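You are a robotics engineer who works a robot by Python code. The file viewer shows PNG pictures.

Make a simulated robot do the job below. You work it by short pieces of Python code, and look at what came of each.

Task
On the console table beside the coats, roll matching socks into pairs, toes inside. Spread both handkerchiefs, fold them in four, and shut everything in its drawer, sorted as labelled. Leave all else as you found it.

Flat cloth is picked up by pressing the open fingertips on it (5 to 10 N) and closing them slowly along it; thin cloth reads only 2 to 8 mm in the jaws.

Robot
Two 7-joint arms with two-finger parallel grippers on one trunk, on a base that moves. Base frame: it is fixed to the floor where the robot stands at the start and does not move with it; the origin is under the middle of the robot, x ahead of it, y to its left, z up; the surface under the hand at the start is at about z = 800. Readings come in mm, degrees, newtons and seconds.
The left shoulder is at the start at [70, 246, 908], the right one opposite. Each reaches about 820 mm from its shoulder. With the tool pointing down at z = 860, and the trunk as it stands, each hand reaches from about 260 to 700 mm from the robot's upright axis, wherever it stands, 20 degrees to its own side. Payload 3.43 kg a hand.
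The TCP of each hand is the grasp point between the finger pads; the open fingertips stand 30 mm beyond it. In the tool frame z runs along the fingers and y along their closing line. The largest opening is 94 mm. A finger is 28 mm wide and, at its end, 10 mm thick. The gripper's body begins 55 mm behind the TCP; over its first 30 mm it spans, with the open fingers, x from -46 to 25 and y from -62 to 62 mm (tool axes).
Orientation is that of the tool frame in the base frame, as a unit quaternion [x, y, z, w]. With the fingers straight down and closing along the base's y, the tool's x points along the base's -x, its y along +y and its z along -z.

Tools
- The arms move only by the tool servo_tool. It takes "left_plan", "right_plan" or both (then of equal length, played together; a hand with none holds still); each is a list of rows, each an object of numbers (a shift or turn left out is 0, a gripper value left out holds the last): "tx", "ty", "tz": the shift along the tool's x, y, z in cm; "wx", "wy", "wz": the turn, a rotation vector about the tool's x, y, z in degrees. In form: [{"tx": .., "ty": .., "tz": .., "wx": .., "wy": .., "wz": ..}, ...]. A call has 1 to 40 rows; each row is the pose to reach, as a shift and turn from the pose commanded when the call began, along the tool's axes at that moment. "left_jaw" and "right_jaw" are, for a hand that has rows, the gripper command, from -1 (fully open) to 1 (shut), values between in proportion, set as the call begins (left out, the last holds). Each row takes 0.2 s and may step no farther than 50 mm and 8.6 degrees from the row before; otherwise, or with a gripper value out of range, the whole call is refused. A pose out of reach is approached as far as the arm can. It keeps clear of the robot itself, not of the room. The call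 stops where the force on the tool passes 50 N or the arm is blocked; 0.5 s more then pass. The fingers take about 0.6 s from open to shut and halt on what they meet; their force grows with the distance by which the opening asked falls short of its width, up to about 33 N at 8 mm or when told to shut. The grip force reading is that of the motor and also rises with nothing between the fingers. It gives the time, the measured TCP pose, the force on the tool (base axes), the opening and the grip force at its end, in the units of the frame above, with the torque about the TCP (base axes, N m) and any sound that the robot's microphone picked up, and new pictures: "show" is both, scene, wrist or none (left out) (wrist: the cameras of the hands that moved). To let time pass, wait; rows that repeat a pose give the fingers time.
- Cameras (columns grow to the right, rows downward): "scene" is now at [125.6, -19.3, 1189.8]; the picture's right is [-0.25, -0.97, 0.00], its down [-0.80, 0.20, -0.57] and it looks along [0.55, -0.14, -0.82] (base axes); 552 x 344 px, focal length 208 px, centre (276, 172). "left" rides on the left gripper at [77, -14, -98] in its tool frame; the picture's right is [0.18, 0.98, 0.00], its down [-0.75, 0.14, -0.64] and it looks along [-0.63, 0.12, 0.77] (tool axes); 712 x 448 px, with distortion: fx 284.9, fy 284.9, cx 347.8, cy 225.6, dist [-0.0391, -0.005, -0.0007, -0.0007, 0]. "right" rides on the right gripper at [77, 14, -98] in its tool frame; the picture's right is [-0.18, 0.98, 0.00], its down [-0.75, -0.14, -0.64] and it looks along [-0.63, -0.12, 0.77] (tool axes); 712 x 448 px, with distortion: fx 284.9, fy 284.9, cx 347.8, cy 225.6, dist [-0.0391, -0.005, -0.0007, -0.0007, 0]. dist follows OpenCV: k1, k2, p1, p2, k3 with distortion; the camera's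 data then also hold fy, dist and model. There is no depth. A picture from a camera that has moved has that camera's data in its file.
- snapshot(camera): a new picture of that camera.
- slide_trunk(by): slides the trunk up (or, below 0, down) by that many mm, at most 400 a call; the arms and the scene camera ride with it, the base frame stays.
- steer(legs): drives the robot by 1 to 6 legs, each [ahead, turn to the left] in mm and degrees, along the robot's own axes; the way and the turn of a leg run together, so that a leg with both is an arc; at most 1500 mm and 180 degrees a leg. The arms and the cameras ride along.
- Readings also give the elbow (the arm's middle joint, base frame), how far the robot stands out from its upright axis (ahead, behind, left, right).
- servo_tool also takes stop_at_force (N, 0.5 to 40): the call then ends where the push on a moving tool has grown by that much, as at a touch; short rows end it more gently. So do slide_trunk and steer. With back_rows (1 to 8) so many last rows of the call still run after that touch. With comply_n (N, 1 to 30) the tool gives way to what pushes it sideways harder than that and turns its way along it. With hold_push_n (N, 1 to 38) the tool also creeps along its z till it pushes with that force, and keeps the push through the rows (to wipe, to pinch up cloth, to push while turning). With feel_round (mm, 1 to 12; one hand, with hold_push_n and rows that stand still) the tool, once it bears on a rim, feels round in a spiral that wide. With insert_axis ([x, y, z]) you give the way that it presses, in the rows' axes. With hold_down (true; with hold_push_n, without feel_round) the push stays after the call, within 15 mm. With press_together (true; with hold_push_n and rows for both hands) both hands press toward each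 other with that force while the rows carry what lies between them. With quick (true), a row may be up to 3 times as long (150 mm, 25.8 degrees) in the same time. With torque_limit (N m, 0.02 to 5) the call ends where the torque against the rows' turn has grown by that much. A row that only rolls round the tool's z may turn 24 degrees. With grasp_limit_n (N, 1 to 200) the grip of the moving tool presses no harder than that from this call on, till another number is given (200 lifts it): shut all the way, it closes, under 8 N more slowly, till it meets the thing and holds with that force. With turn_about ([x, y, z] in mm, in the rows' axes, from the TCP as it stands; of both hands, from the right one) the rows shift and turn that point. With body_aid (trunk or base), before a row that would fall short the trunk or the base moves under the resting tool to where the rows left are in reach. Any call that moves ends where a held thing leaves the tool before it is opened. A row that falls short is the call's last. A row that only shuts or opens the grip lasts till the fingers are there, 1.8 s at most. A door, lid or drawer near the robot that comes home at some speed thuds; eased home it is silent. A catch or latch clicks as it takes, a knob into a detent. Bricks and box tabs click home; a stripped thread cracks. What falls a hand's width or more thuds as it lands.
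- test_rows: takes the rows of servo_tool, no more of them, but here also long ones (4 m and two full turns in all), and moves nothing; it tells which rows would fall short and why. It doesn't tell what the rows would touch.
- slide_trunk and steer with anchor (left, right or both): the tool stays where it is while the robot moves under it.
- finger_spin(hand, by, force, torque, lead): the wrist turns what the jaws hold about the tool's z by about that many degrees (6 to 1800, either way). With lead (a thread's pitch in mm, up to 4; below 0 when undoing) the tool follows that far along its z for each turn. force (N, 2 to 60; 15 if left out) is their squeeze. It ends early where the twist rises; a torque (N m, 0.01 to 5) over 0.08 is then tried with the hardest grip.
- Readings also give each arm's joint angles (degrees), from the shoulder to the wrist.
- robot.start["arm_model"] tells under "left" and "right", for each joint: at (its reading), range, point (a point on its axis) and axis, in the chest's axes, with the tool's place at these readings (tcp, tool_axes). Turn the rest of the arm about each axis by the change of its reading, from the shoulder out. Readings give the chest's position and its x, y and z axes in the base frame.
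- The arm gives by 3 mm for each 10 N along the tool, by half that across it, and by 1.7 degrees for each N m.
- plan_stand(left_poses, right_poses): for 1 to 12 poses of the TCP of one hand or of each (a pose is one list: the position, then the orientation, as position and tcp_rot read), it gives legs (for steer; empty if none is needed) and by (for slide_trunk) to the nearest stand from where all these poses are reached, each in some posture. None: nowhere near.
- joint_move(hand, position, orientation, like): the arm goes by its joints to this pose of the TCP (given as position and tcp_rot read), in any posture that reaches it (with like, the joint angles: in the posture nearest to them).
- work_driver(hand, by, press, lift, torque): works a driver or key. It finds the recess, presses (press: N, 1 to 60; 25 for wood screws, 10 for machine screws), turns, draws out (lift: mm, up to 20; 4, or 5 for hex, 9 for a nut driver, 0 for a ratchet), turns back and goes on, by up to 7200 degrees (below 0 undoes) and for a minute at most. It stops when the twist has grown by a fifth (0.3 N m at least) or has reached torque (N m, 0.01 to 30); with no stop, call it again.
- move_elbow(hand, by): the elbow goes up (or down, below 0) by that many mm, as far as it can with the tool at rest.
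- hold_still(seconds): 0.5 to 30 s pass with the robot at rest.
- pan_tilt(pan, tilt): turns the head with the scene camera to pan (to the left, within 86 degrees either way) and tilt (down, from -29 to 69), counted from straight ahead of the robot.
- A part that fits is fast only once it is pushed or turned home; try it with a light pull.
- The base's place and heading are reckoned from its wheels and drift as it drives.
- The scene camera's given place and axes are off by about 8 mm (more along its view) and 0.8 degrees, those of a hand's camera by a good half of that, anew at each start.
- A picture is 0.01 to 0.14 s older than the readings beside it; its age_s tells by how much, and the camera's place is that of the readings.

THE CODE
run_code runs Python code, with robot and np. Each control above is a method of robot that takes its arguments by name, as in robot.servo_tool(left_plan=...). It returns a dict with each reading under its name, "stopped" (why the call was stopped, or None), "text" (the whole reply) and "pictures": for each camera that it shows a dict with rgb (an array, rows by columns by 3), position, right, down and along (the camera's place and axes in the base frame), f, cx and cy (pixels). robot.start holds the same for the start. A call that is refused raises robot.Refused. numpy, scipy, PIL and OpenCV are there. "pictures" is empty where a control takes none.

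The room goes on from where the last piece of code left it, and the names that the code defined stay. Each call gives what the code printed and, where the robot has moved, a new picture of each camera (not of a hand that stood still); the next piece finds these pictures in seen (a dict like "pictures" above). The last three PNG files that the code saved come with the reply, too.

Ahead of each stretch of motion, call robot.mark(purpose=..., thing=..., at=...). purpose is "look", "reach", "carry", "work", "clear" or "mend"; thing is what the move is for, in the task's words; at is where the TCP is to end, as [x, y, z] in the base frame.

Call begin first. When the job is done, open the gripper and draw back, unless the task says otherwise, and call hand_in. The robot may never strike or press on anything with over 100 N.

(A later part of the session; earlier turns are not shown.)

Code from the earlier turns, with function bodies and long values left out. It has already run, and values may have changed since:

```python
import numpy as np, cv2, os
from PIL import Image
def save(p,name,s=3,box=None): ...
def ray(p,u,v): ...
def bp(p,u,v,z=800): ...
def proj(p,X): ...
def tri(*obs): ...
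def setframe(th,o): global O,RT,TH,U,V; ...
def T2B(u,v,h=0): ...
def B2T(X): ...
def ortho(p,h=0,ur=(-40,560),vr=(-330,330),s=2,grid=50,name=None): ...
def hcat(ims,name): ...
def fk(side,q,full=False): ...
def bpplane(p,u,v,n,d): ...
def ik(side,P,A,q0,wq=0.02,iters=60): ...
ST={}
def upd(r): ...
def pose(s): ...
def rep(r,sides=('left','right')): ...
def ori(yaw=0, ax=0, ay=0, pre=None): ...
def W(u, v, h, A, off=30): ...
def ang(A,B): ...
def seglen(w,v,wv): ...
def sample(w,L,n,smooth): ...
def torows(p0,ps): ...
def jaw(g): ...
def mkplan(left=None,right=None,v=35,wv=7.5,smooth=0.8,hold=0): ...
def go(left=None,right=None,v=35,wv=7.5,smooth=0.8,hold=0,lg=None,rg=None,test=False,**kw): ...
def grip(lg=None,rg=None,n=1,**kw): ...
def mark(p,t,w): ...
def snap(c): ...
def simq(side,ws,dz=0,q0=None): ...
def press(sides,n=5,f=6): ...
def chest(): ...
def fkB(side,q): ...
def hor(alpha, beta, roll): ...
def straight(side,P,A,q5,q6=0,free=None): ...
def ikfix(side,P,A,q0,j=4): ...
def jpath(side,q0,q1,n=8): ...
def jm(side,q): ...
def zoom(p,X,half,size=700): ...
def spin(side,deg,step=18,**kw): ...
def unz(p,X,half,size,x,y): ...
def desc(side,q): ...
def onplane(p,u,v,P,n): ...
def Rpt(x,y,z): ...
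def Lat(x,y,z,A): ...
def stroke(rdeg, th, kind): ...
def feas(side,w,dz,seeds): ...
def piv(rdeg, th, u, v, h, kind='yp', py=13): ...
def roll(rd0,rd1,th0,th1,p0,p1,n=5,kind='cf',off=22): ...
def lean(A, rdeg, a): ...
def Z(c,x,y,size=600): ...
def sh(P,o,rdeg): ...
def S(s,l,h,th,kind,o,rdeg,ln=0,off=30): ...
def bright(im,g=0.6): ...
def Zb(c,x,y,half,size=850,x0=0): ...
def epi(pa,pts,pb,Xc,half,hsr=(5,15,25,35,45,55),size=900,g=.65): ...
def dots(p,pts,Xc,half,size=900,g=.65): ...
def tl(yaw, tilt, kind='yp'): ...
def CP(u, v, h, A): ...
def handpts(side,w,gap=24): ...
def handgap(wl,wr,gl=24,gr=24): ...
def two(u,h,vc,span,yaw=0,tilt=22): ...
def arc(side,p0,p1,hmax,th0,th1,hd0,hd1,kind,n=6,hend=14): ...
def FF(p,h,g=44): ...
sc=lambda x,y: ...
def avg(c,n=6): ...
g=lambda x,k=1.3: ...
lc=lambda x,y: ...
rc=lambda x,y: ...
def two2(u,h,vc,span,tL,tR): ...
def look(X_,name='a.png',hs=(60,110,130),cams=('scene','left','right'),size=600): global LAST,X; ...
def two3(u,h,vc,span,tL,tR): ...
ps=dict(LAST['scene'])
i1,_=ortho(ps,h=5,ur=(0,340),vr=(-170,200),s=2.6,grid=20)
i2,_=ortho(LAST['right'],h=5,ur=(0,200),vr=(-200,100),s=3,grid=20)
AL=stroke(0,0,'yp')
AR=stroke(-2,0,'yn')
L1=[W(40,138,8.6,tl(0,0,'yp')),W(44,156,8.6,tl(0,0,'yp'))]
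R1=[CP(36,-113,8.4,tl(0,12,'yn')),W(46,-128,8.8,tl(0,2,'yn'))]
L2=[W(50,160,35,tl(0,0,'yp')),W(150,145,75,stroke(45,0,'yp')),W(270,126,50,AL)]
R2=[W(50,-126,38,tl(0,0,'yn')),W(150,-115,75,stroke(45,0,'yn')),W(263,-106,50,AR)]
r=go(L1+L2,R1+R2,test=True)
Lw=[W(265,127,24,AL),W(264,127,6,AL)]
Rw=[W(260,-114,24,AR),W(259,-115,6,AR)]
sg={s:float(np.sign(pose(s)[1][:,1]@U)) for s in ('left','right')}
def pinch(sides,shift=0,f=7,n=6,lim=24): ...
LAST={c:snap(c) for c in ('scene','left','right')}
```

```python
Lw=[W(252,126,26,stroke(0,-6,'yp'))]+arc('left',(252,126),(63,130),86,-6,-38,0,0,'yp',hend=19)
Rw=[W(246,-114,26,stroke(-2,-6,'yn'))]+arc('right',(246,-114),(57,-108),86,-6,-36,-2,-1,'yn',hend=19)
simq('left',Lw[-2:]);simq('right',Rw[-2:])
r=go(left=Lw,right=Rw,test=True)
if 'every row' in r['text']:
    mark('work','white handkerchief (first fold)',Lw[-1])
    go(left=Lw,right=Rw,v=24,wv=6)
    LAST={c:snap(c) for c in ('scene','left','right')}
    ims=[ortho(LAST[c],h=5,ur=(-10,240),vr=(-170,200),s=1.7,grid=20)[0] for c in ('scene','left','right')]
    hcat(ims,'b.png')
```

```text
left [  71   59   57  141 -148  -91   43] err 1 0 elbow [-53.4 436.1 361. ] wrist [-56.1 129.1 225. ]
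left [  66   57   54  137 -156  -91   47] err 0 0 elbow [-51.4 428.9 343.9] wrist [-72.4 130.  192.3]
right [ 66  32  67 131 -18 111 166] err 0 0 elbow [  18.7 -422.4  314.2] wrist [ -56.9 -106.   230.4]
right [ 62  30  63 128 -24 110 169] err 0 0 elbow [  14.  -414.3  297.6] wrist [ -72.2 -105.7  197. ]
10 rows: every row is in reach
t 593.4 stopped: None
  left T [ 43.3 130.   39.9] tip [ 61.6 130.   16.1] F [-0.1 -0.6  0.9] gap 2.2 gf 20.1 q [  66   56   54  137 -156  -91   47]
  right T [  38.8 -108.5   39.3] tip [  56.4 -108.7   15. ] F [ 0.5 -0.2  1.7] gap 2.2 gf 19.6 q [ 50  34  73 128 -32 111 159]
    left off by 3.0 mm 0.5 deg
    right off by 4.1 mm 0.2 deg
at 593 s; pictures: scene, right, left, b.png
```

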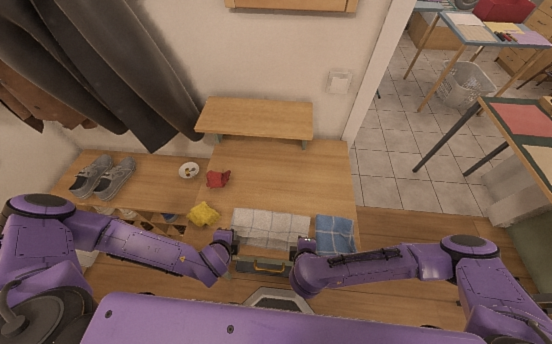

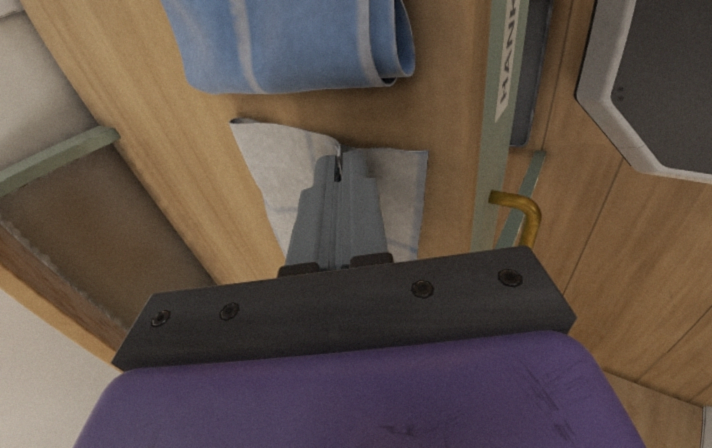

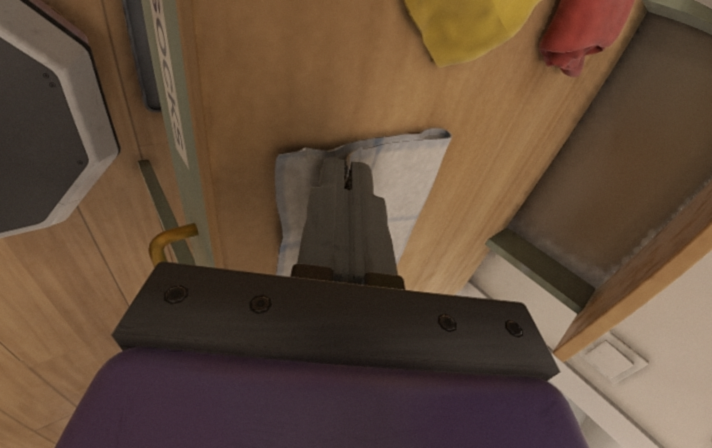

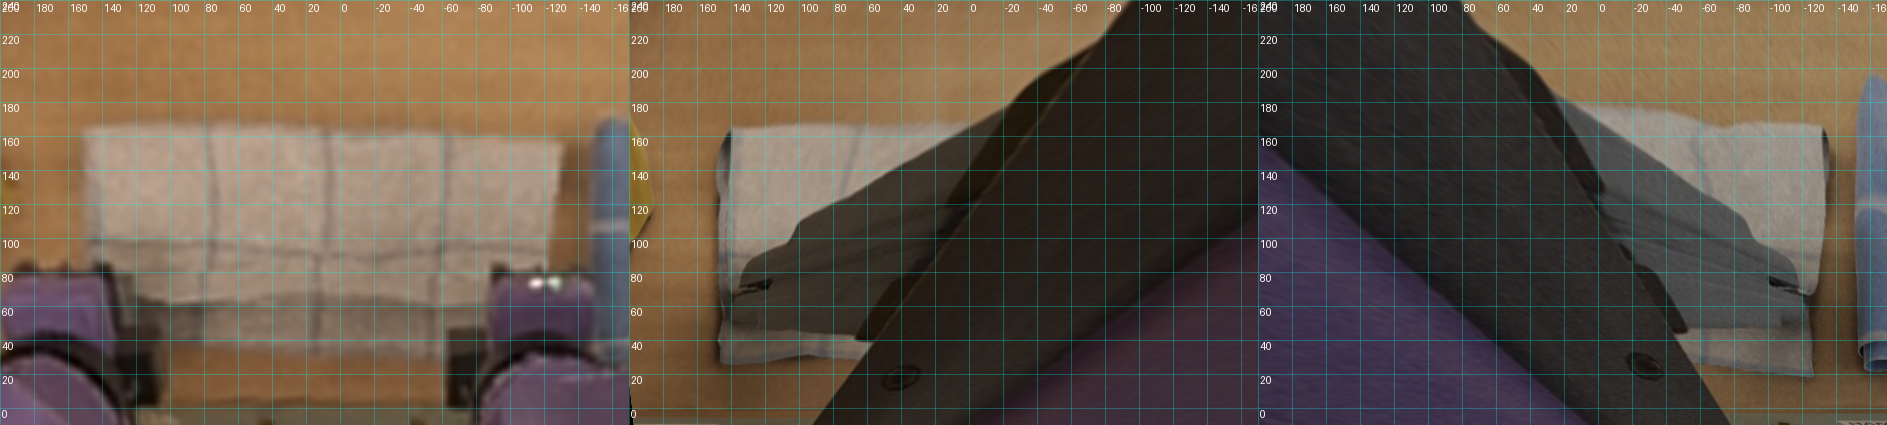

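```python
Lw=[W(56,130,21,stroke(0,-36,'yp')),W(38,130,20,stroke(0,-24,'yp')),W(18,130,18,stroke(0,-14,'yp')),W(10,130,42,stroke(0,-8,'yp'))]
Rw=[W(50,-108,21,stroke(-1,-34,'yn')),W(32,-108,20,stroke(-1,-22,'yn')),W(12,-108,18,stroke(-1,-12,'yn')),W(6,-108,42,stroke(-1,-6,'yn'))]
r=go(left=Lw,right=Rw,test=True)
if 'every row' in r['text']:
    mark('clear','white handkerchief (hem)',Lw[-1])
    grip(lg=14,rg=14)
    go(left=Lw,right=Rw,v=14,wv=6)
    LAST={c:snap(c) for c in ('scene','left','right')}
    ims=[ortho(LAST[c],h=6,ur=(-10,240),vr=(-170,200),s=1.7,grid=20)[0] for c in ('scene','left','right')]
    hcat(ims,'b.png')
```

```text
6 rows: every row is in reach
t 593.9 stopped: None
  left T [ 43.3 130.   39.7] tip [ 61.6 130.   15.9] F [-0.1 -0.7  0.8] gap 14.0 gf 0.1 q [  66   56   54  137 -156  -91   47]
  right T [  38.8 -108.6   39.2] tip [  56.4 -108.8   14.9] F [0.4 0.  1.8] gap 14.0 gf 0.0 q [ 50  34  73 128 -32 111 159]
t 596.1 stopped: None
  left T [  5.4 130.   71. ] tip [  9.7 130.1  41.3] F [-0.2 -0.4 -0.7] gap 14.0 gf 0.0 q [  79   60   59  142 -111  -84   27]
  right T [   2.9 -108.    72. ] tip [   6.1 -108.1   42.2] F [ 0.4 -0.7 -0.3] gap 14.0 gf 0.1 q [ 50  37  89 130   6 112 147]
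at 596 s; pictures: scene, right, left, b.png
```

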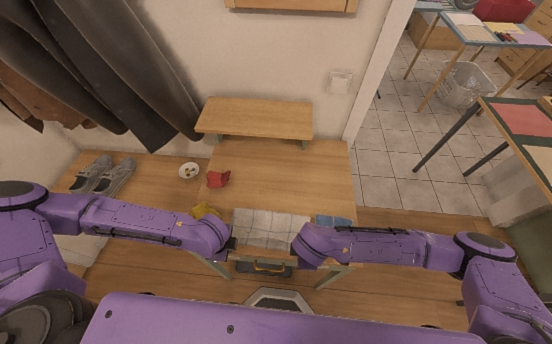

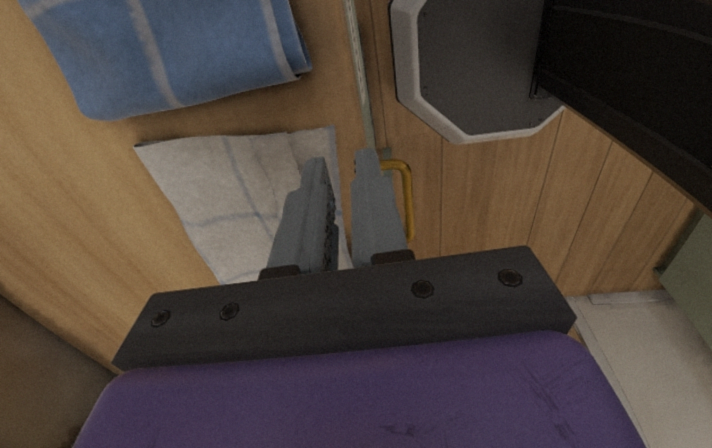

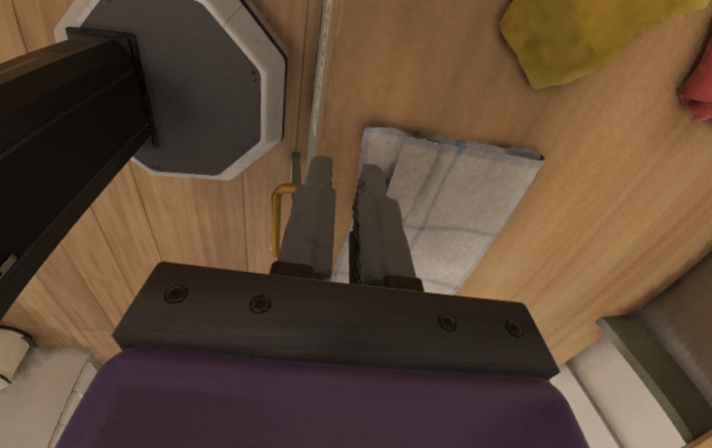

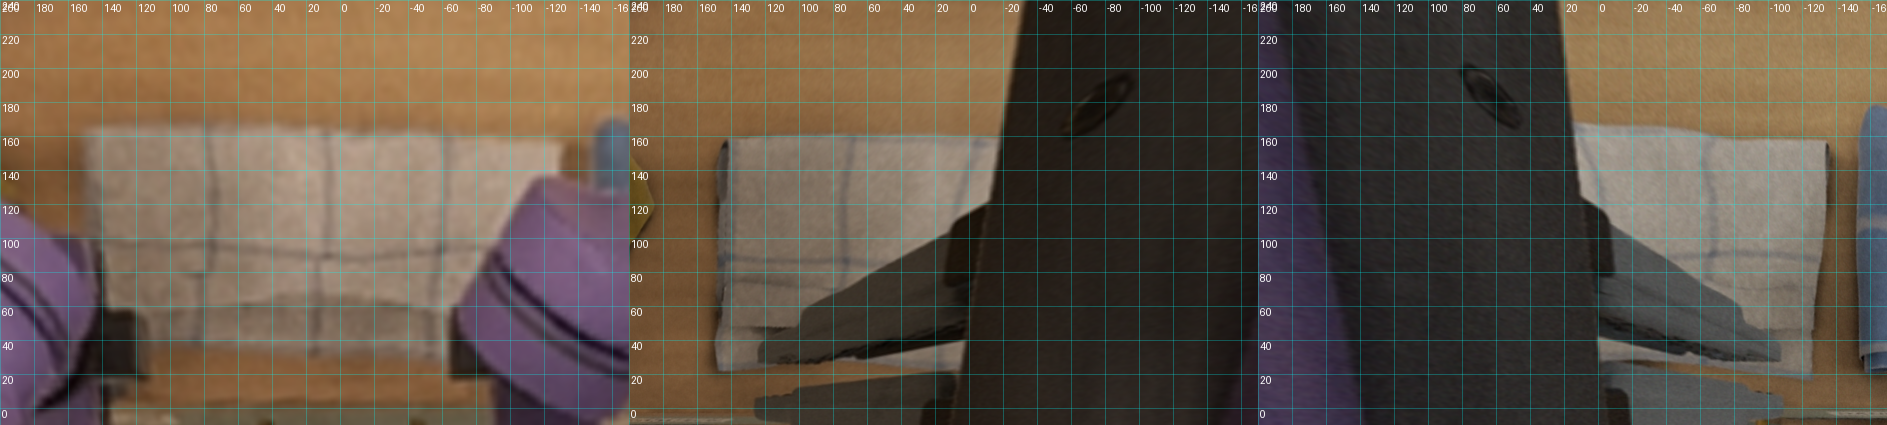

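```python
s_,l,r_=avg('scene'),avg('left'),avg('right')
Image.fromarray(g(s_,1.15)).crop((220,195,320,260)).resize((1400,910),Image.LANCZOS).save('a.png')
Image.fromarray(g(l,1.6)).crop((330,100,560,300)).resize((1150,1000),Image.LANCZOS).save('b.png')
Image.fromarray(g(r_,1.7)).crop((120,100,370,300)).resize((1250,1000),Image.LANCZOS).save('c.png')
```

```text
at 596 s; pictures: a.png, b.png, c.png
```

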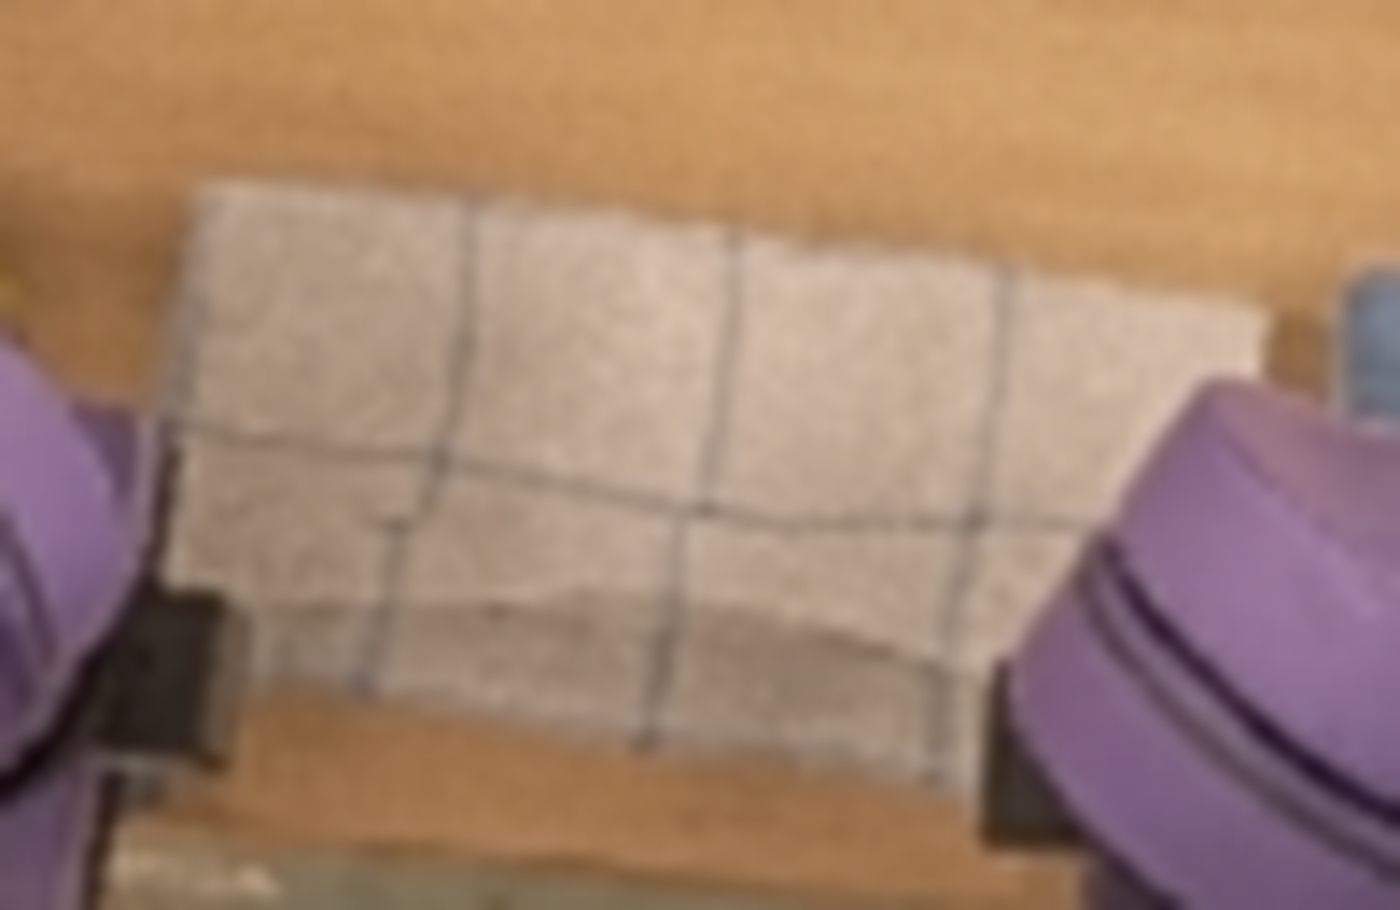

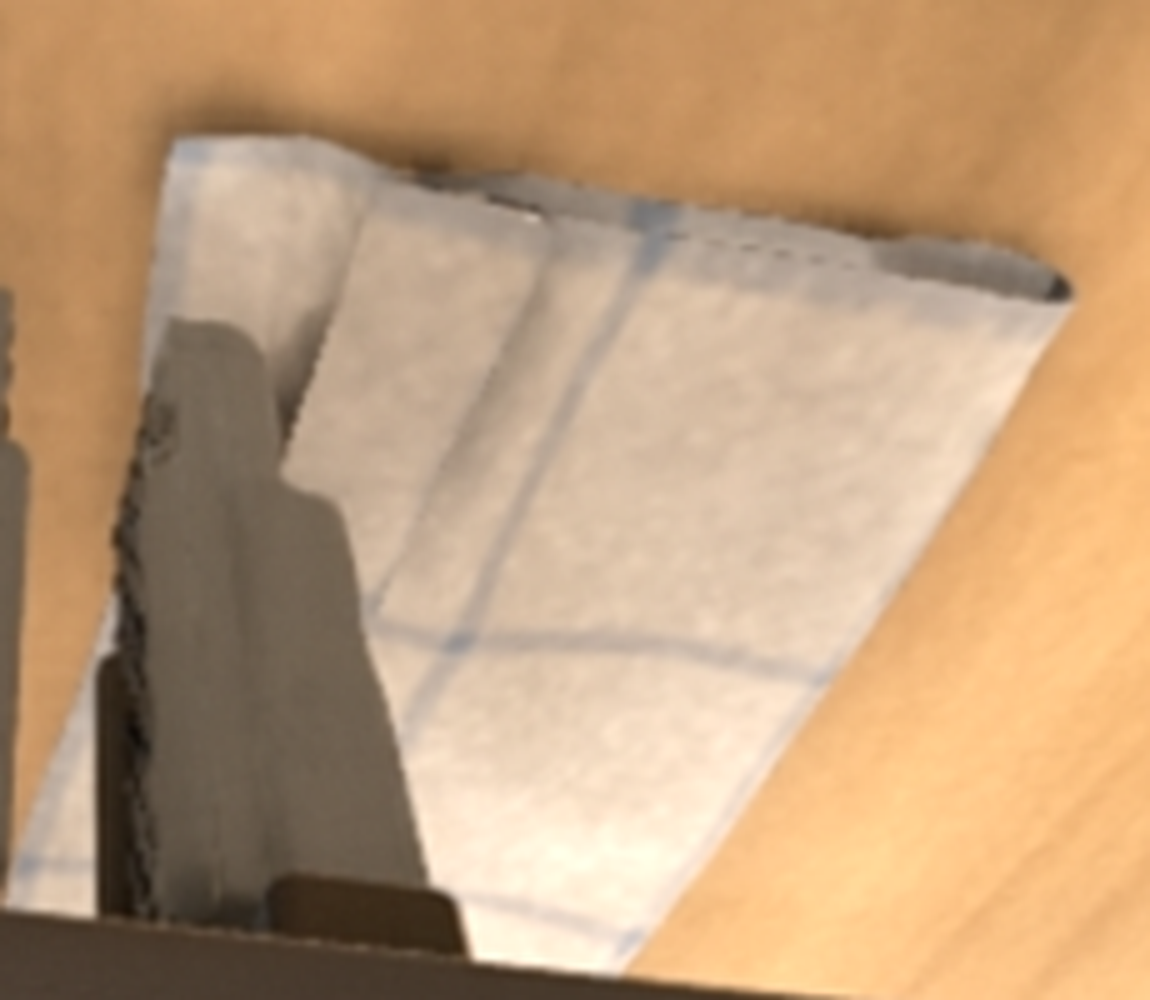

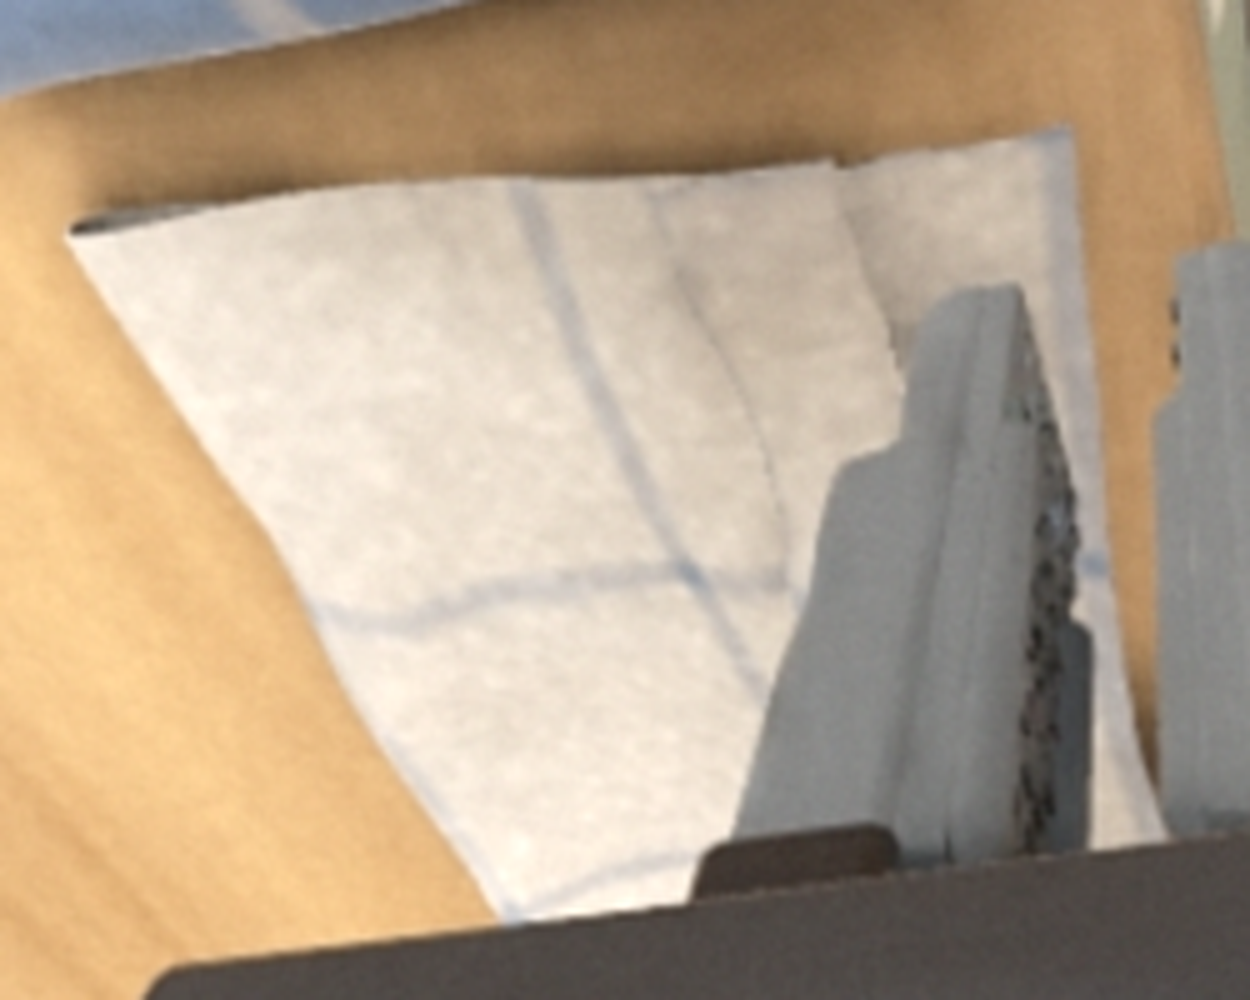

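```python
GW=76
def FF(u,v,h,kind,th=4,hd=0,g=GW):
    A=stroke(hd,th,kind);sy=np.sign(A[:,1]@U)
    return (T2B(u,v,h)-30*A[:,2]-sy*g/2*A[:,1],A)
Lw=[FF(70,105,48,'yp',0),FF(102,76,22,'yp')];Rw=[FF(66,-82,48,'yn',0),FF(96,-52,22,'yn')]
print(handgap(Lw[-1],Rw[-1],GW,GW))
r=go(left=Lw,right=Rw,test=True)
if 'every row' in r['text']:
    mark('mend','white handkerchief (turned-back hem)',FF(100,76,7,'yp'))
    go(left=Lw,right=Rw,v=25,wv=7,lg=GW,rg=GW)
    LAST={c:snap(c) for c in ('scene','left','right')}
    for c in ('left','right'):LAST[c]['rgb']=g(avg(c,4),1.7)
    ims=[ortho(LAST[c],h=8,ur=(-10,180),vr=(-150,170),s=2.8,grid=20)[0] for c in ('left','right')]
    hcat(ims,'b.png')
```

```text
36.00307257249951
4 rows: every row is in reach
t 597.8 stopped: None
  left T [67.1 76.2 55.2] tip [64.9 76.1 25.3] F [-0.3  0.6  0.1] gap 76.3 gf 0.0 q [ 80  43  67 120 -85 -81  15]
  right T [ 60.5 -52.1  54.5] tip [ 58.3 -52.2  24.6] F [ 0.4 -0.2  0.3] gap 75.8 gf 0.1 q [ 51  23  95 108  21 111 136]
at 598 s; pictures: scene, right, left, b.png
```

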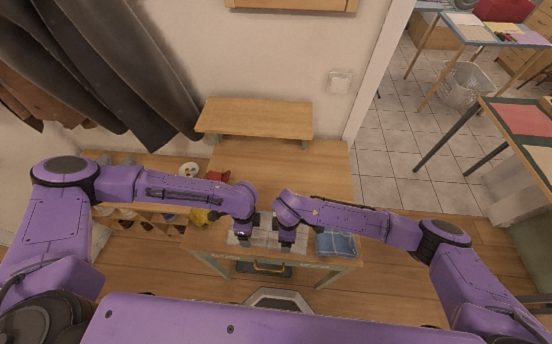

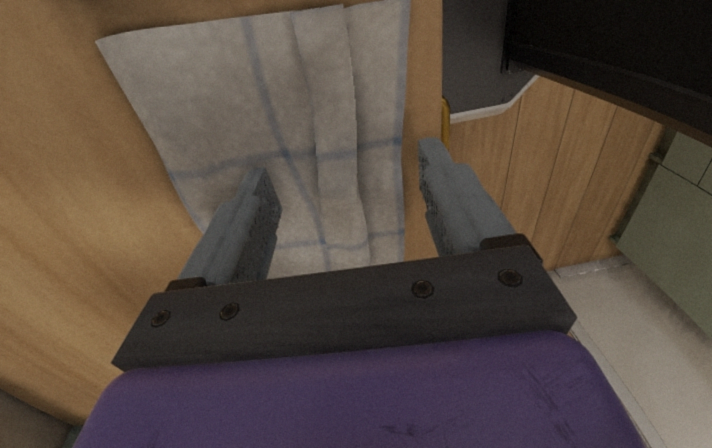

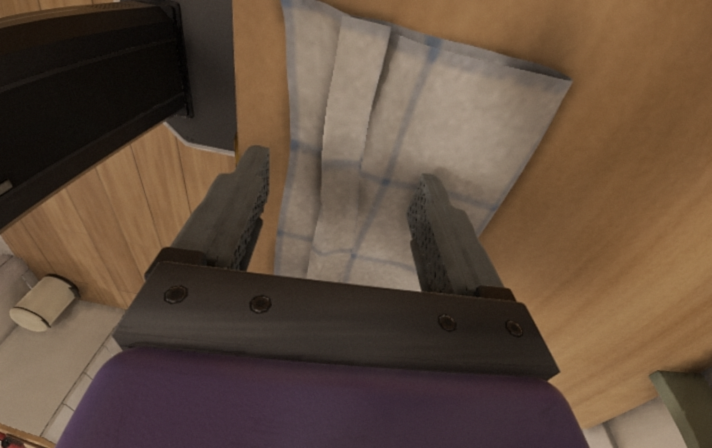

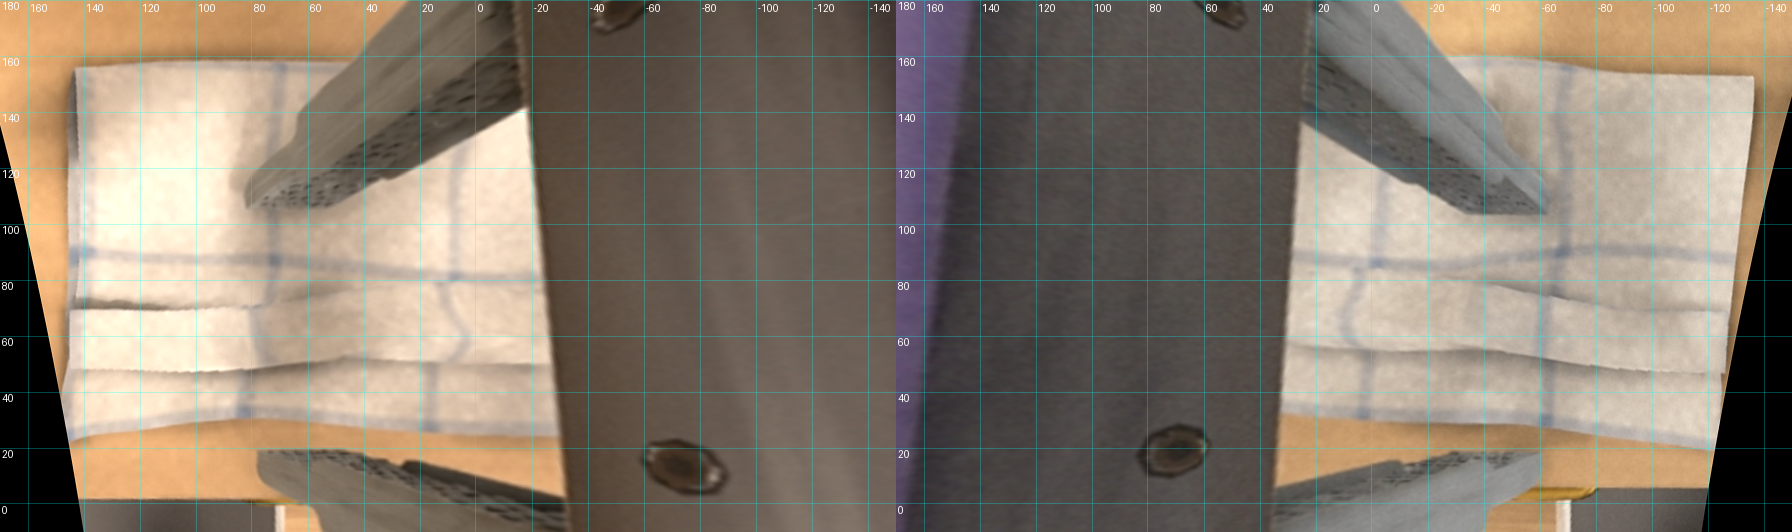

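```python
Lw=[FF(96,74,12,'yp'),FF(90,74,7.2,'yp'),FF(70,74,7.2,'yp'),FF(48,74,7.2,'yp')]
Rw=[FF(96,-50,12,'yn'),FF(92,-50,7.2,'yn'),FF(72,-50,7.2,'yn'),FF(50,-50,7.2,'yn')]
go(left=Lw,right=Rw,v=9,wv=6,smooth=0.4)
def orth2(name='b.png',h=8,ur=(-10,180),vr=(-150,170),s=2.8,cams=('left','right')):
    global LAST
    LAST={c:snap(c) for c in ('scene','left','right')}
    for c in cams:LAST[c]['rgb']=g(avg(c,3),1.15 if c=='scene' else 1.55)
    hcat([ortho(LAST[c],h=h,ur=ur,vr=vr,s=s,grid=20)[0] for c in cams],name)
orth2()
```

```text
t 600.1 stopped: None
  left T [12.2 74.7 39.7] tip [10.1 74.7  9.8] F [0.3 0.7 0.3] gap 76.3 gf 0.2 q [ 77  44  63 127 -94 -81  23]
  right T [ 14.8 -50.   39.4] tip [ 12.7 -49.9   9.5] F [ 1.5 -0.5  0. ] gap 75.8 gf 0.1 q [ 47  24  92 113  17 110 142]
at 601 s; pictures: scene, right, left, b.png
```

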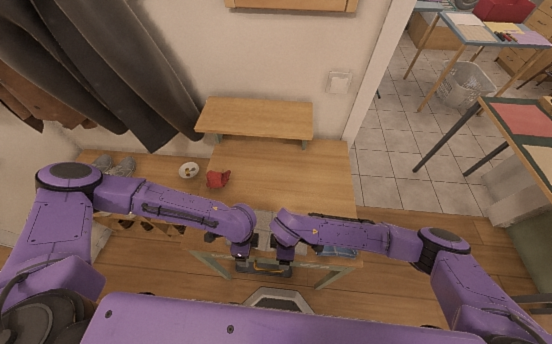

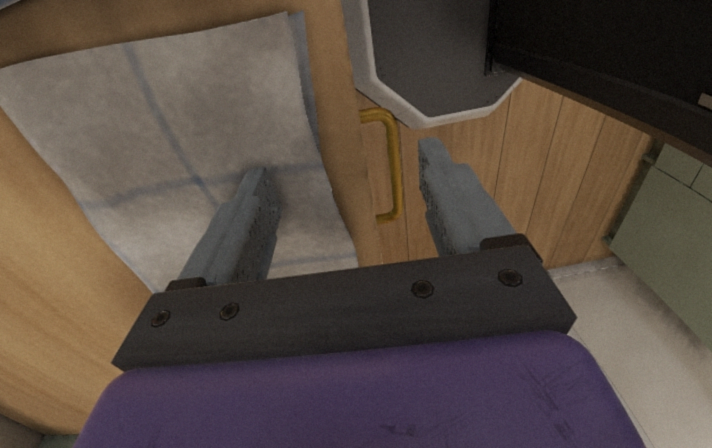

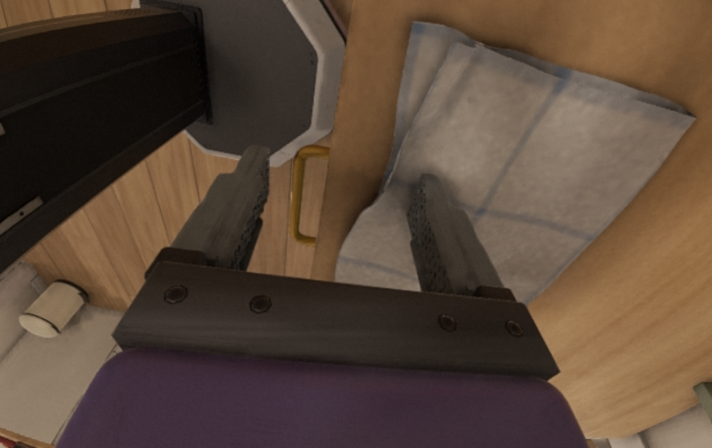

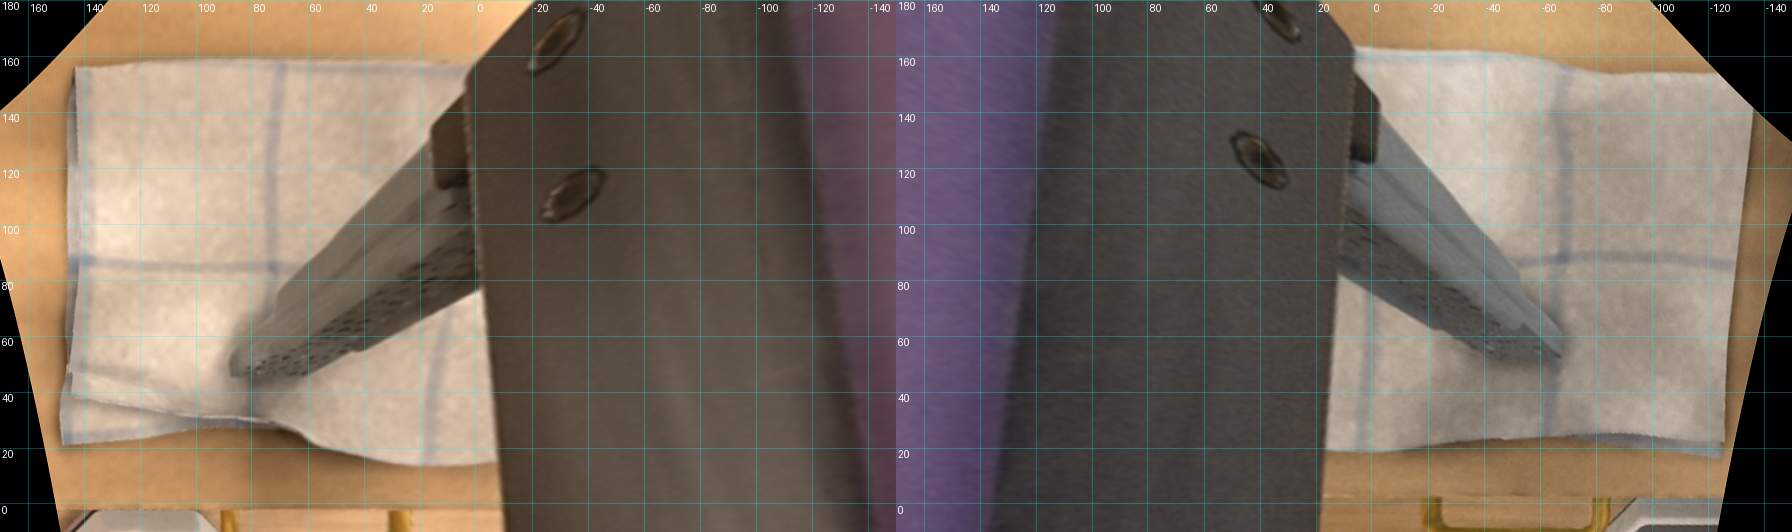

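```python
Lw=[FF(38,88,7.6,'yp'),FF(28,112,7.8,'yp'),FF(14,132,8.5,'yp'),FF(8,138,30,'yp',th=0)]
Rw=[FF(40,-56,7.6,'yn'),FF(28,-66,8,'yn'),FF(14,-76,9,'yn'),FF(8,-80,30,'yn',th=0)]
simq('left',Lw[-2:])
r=go(left=Lw,right=Rw,test=True)
if 'every row' in r['text']:
    go(left=Lw,right=Rw,v=12,wv=6,smooth=0.4)
    orth2(cams=('scene','left','right'),s=1.9)
```

```text
left [  77   58   58  136 -101  -80   19] err 0 0 elbow [-40.5 432.7 376.6] wrist [ -8.6 132.  230.6]
left [  80   61   56  141 -105  -82   23] err 3 1 elbow [-50.4 441.5 385.7] wrist [-25.6 136.5 247.7]
4 rows: every row is in reach
t 603.0 stopped: None
  left T [-30.4 137.2  59.9] tip [-30.4 137.3  29.9] F [-0.4  0.5 -0.6] gap 76.3 gf 0.3 q [  78   62   57  142 -106  -83   24]
  right T [-30.5 -80.1  59.9] tip [-30.4 -80.1  29.9] F [ 1.1 -0.   0. ] gap 75.8 gf 0.0 q [ 48  31  87 127   9 114 148]
at 603 s; pictures: scene, right, left, b.png
```

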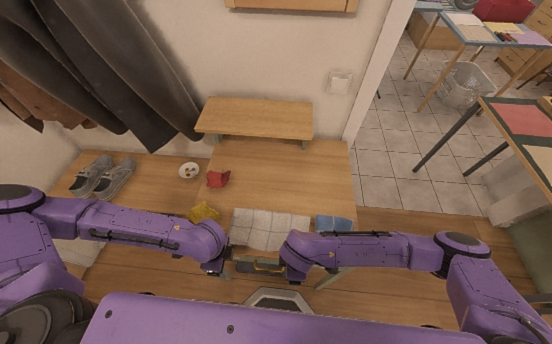

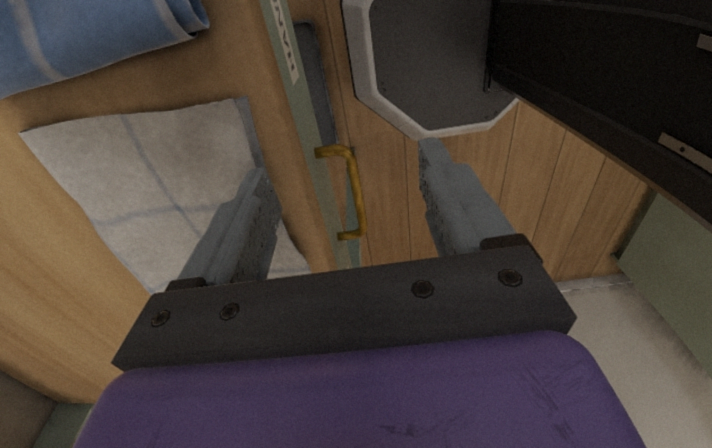

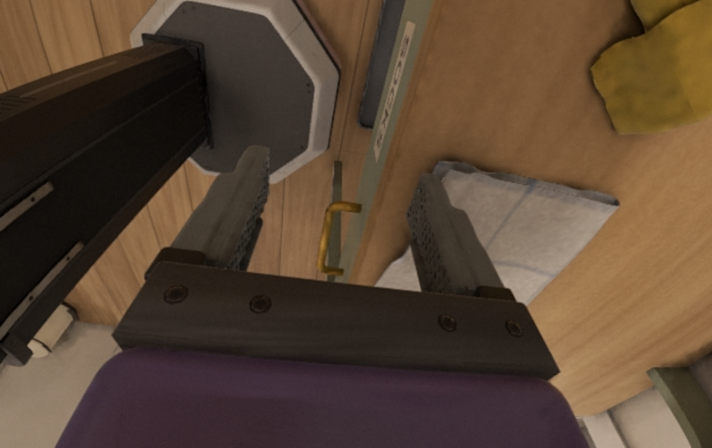

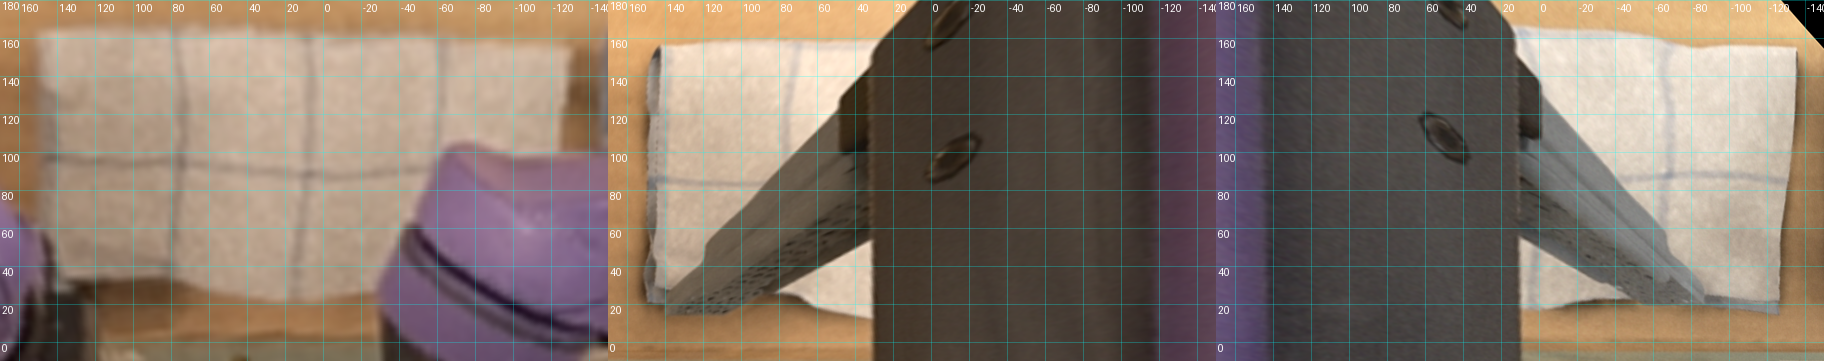

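```python
AR=stroke(90,0,'yn')
Lw=[W(-10,220,90,stroke(8,-5,'yp')),W(20,330,140,stroke(20,-12,'yp'))]
Rw=[W(20,-30,65,stroke(35,0,'yn')),W(88,118,42,AR)]
simq('left',Lw);simq('right',Rw);print([handgap(a,b,60,60) for a,b in zip(Lw,Rw)])
r=go(left=Lw,right=Rw,test=True)
if 'every row' in r['text']:
    mark('reach','white handkerchief (left end)',W(90,120,7,AR))
    go(left=Lw,right=Rw,v=36,wv=8,lg=46,rg=40)
    orth2(cams=('scene','right','left'),s=2.4,vr=(-40,200))
```

```text
left [137  57   8 141 -89 -55   4] err 30 7 elbow [-75.4 441.  530.1] wrist [ 19.9 221.5 294.5]
left [167  33 -29 141 -74 -21 -26] err 21 6 elbow [-130.   373.   653.6] wrist [  8.7 334.4 350.3]
right [ 61  20  87 117  24 111 116] err 0 0 elbow [  33.4 -365.5  293.7] wrist [ 20.  -30.  285.1]
right [ 68 -11  82  74  40  97  58] err 0 0 elbow [  46.  -209.7  323.6] wrist [ 87.8 117.9 262.2]
[np.float64(136.62487140631498), np.float64(118.79727753965402)]
14 rows: left hand would fall short: row 2, 3, 4, 5, 6, 7, 8, 9, 10, 11, 12, 13, 14 (row 2: joint 4 at its end (1 is at the shoulder); short by 10.0 mm and 1.0 degrees; the last pose is in reach with the trunk moved by -250.0 mm; with body_aid the robot looks for a place from which the rows are in reach)
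at 603 s; pictures: scene
```

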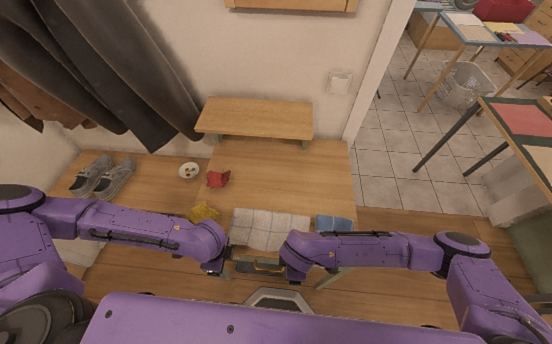

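```python
Lw=[W(25,205,72,stroke(5,2,'yp')),W(75,330,105,stroke(12,0,'yp'))]
simq('left',Lw);print([handgap(a,b,60,60) for a,b in zip(Lw,Rw)])
r=go(left=Lw,right=Rw,test=True)
if 'every row' in r['text']:
    mark('reach','white handkerchief (left end)',W(90,120,7,AR))
    go(left=Lw,right=Rw,v=36,wv=8,lg=46,rg=40)
    orth2(cams=('scene','right','left'),s=2.4,vr=(-40,200))
```

```text
left [ 91  77  58 139 -88 -84   4] err 0 0 elbow [-118.4  478.   417.7] wrist [ 32.5 205.7 291.9]
left [ 97  95  63 128 -77 -89 -16] err 0 0 elbow [-203.8  492.4  418.7] wrist [ 74.8 330.  325.1]
[np.float64(116.84525044432958), np.float64(99.50399776784424)]
14 rows: every row is in reach
t 606.4 stopped: None
  left T [ 75.  330.5 134.5] tip [ 75.1 330.3 104.5] F [-0.7  0.1 -0.3] gap 45.5 gf 0.1 q [ 97  95  63 128 -77 -89 -17]
  right T [ 87.9 118.   72.9] tip [ 87.8 118.   42.9] F [ 0.  -0.1  0.4] gap 39.8 gf 0.1 q [ 68 -11  82  74  41  97  58]
at 606 s; pictures: scene, right, left, b.png
```

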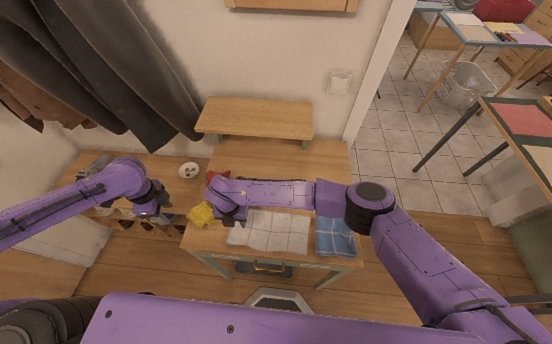

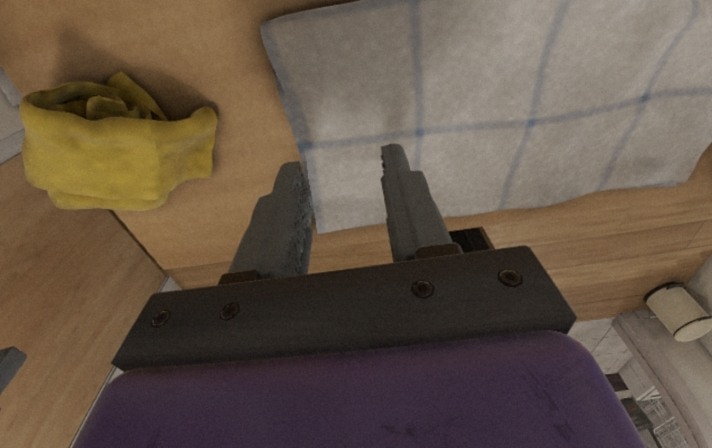

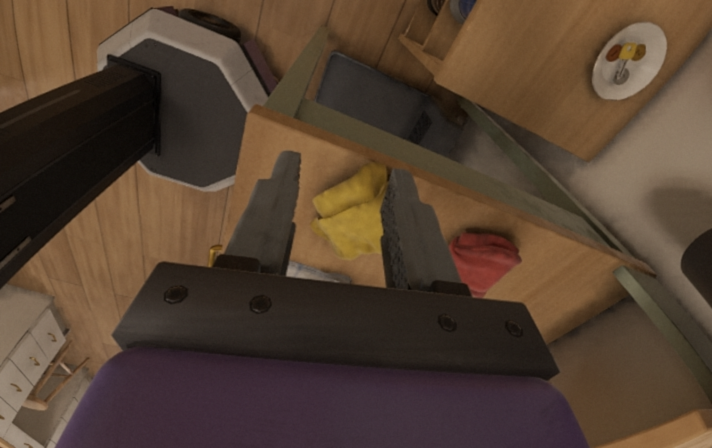

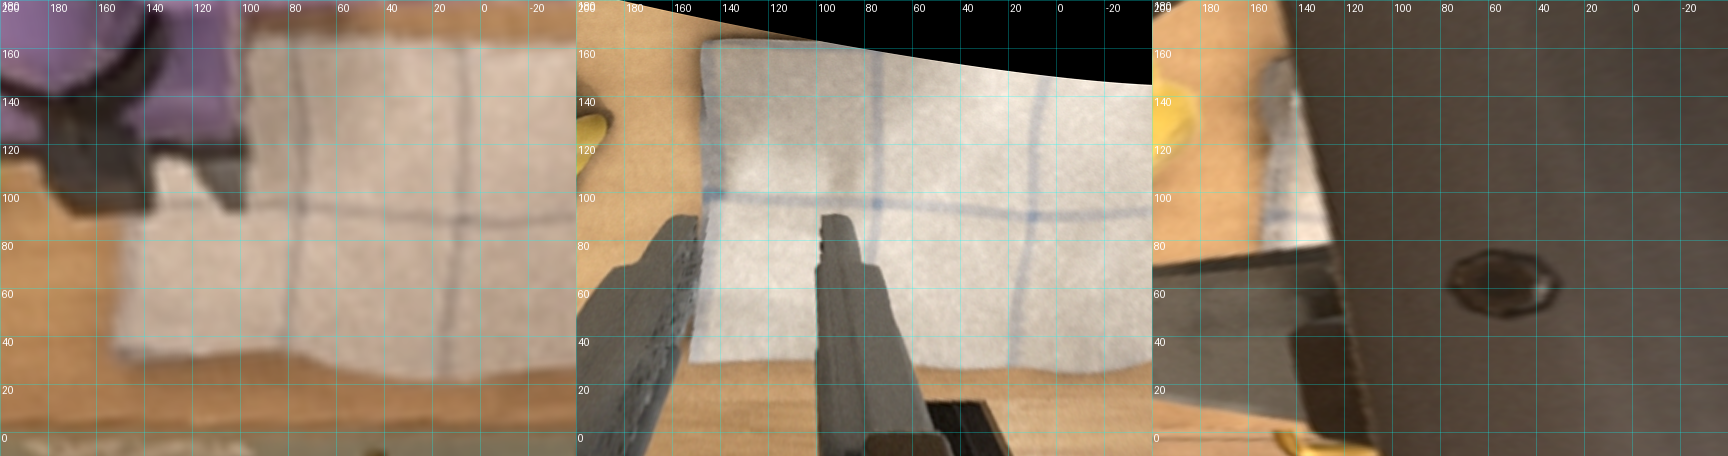

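```python
go(right=[W(94,120,6.5,AR)],v=16)
s=float(np.sign(pose('right')[1][:,1]@V))
pinch(('right',),{'right':-12*s},f=8,n=7)
if 1.2<ST['right_finger_gap']<7:
    mark('work','white handkerchief (second fold)',W(92,-88,20,stroke(90,-42,'yn')))
    go(right=[W(94,96,38,stroke(90,-8,'yn'))],v=16)
LAST={c:snap(c) for c in ('scene','right','left')}
hcat([bright(zoom(LAST['right'],pose('right')[0],190,700),.8),zoom(LAST['scene'],T2B(100,20,10),55,700)],'a.png')
```

```text
t 607.8 stopped: None
  right T [ 94.5 119.9  35.8] tip [ 94.4 119.9   5.8] F [ 0.5 -0.5  0.7] gap 39.8 gf 0.0 q [ 64 -13  80  67  40  93  56]
t 608.9 stopped: None
  right T [ 94.3 120.   34.8] tip [ 94.3 120.2   4.8] F [ 0.6 -2.2  9.7] gap 39.4 gf 0.1 q [ 64 -13  80  67  40  92  57]
t 611.2 stopped: None
  right T [ 93.5 108.9  34.9] tip [ 93.6 109.2   4.9] F [0.6 0.4 7.2] gap 2.0 gf 20.1 q [ 64 -10  80  71  40  92  58]
t 612.7 stopped: None
  right T [94.4 90.6 64.8] tip [94.5 94.6 35.1] F [-0.1 -0.3 -0.1] gap 2.0 gf 20.1 q [65  0 84 85 40 89 61]
    right off by 3.2 mm 0.3 deg
at 613 s; pictures: scene, right, a.png
```

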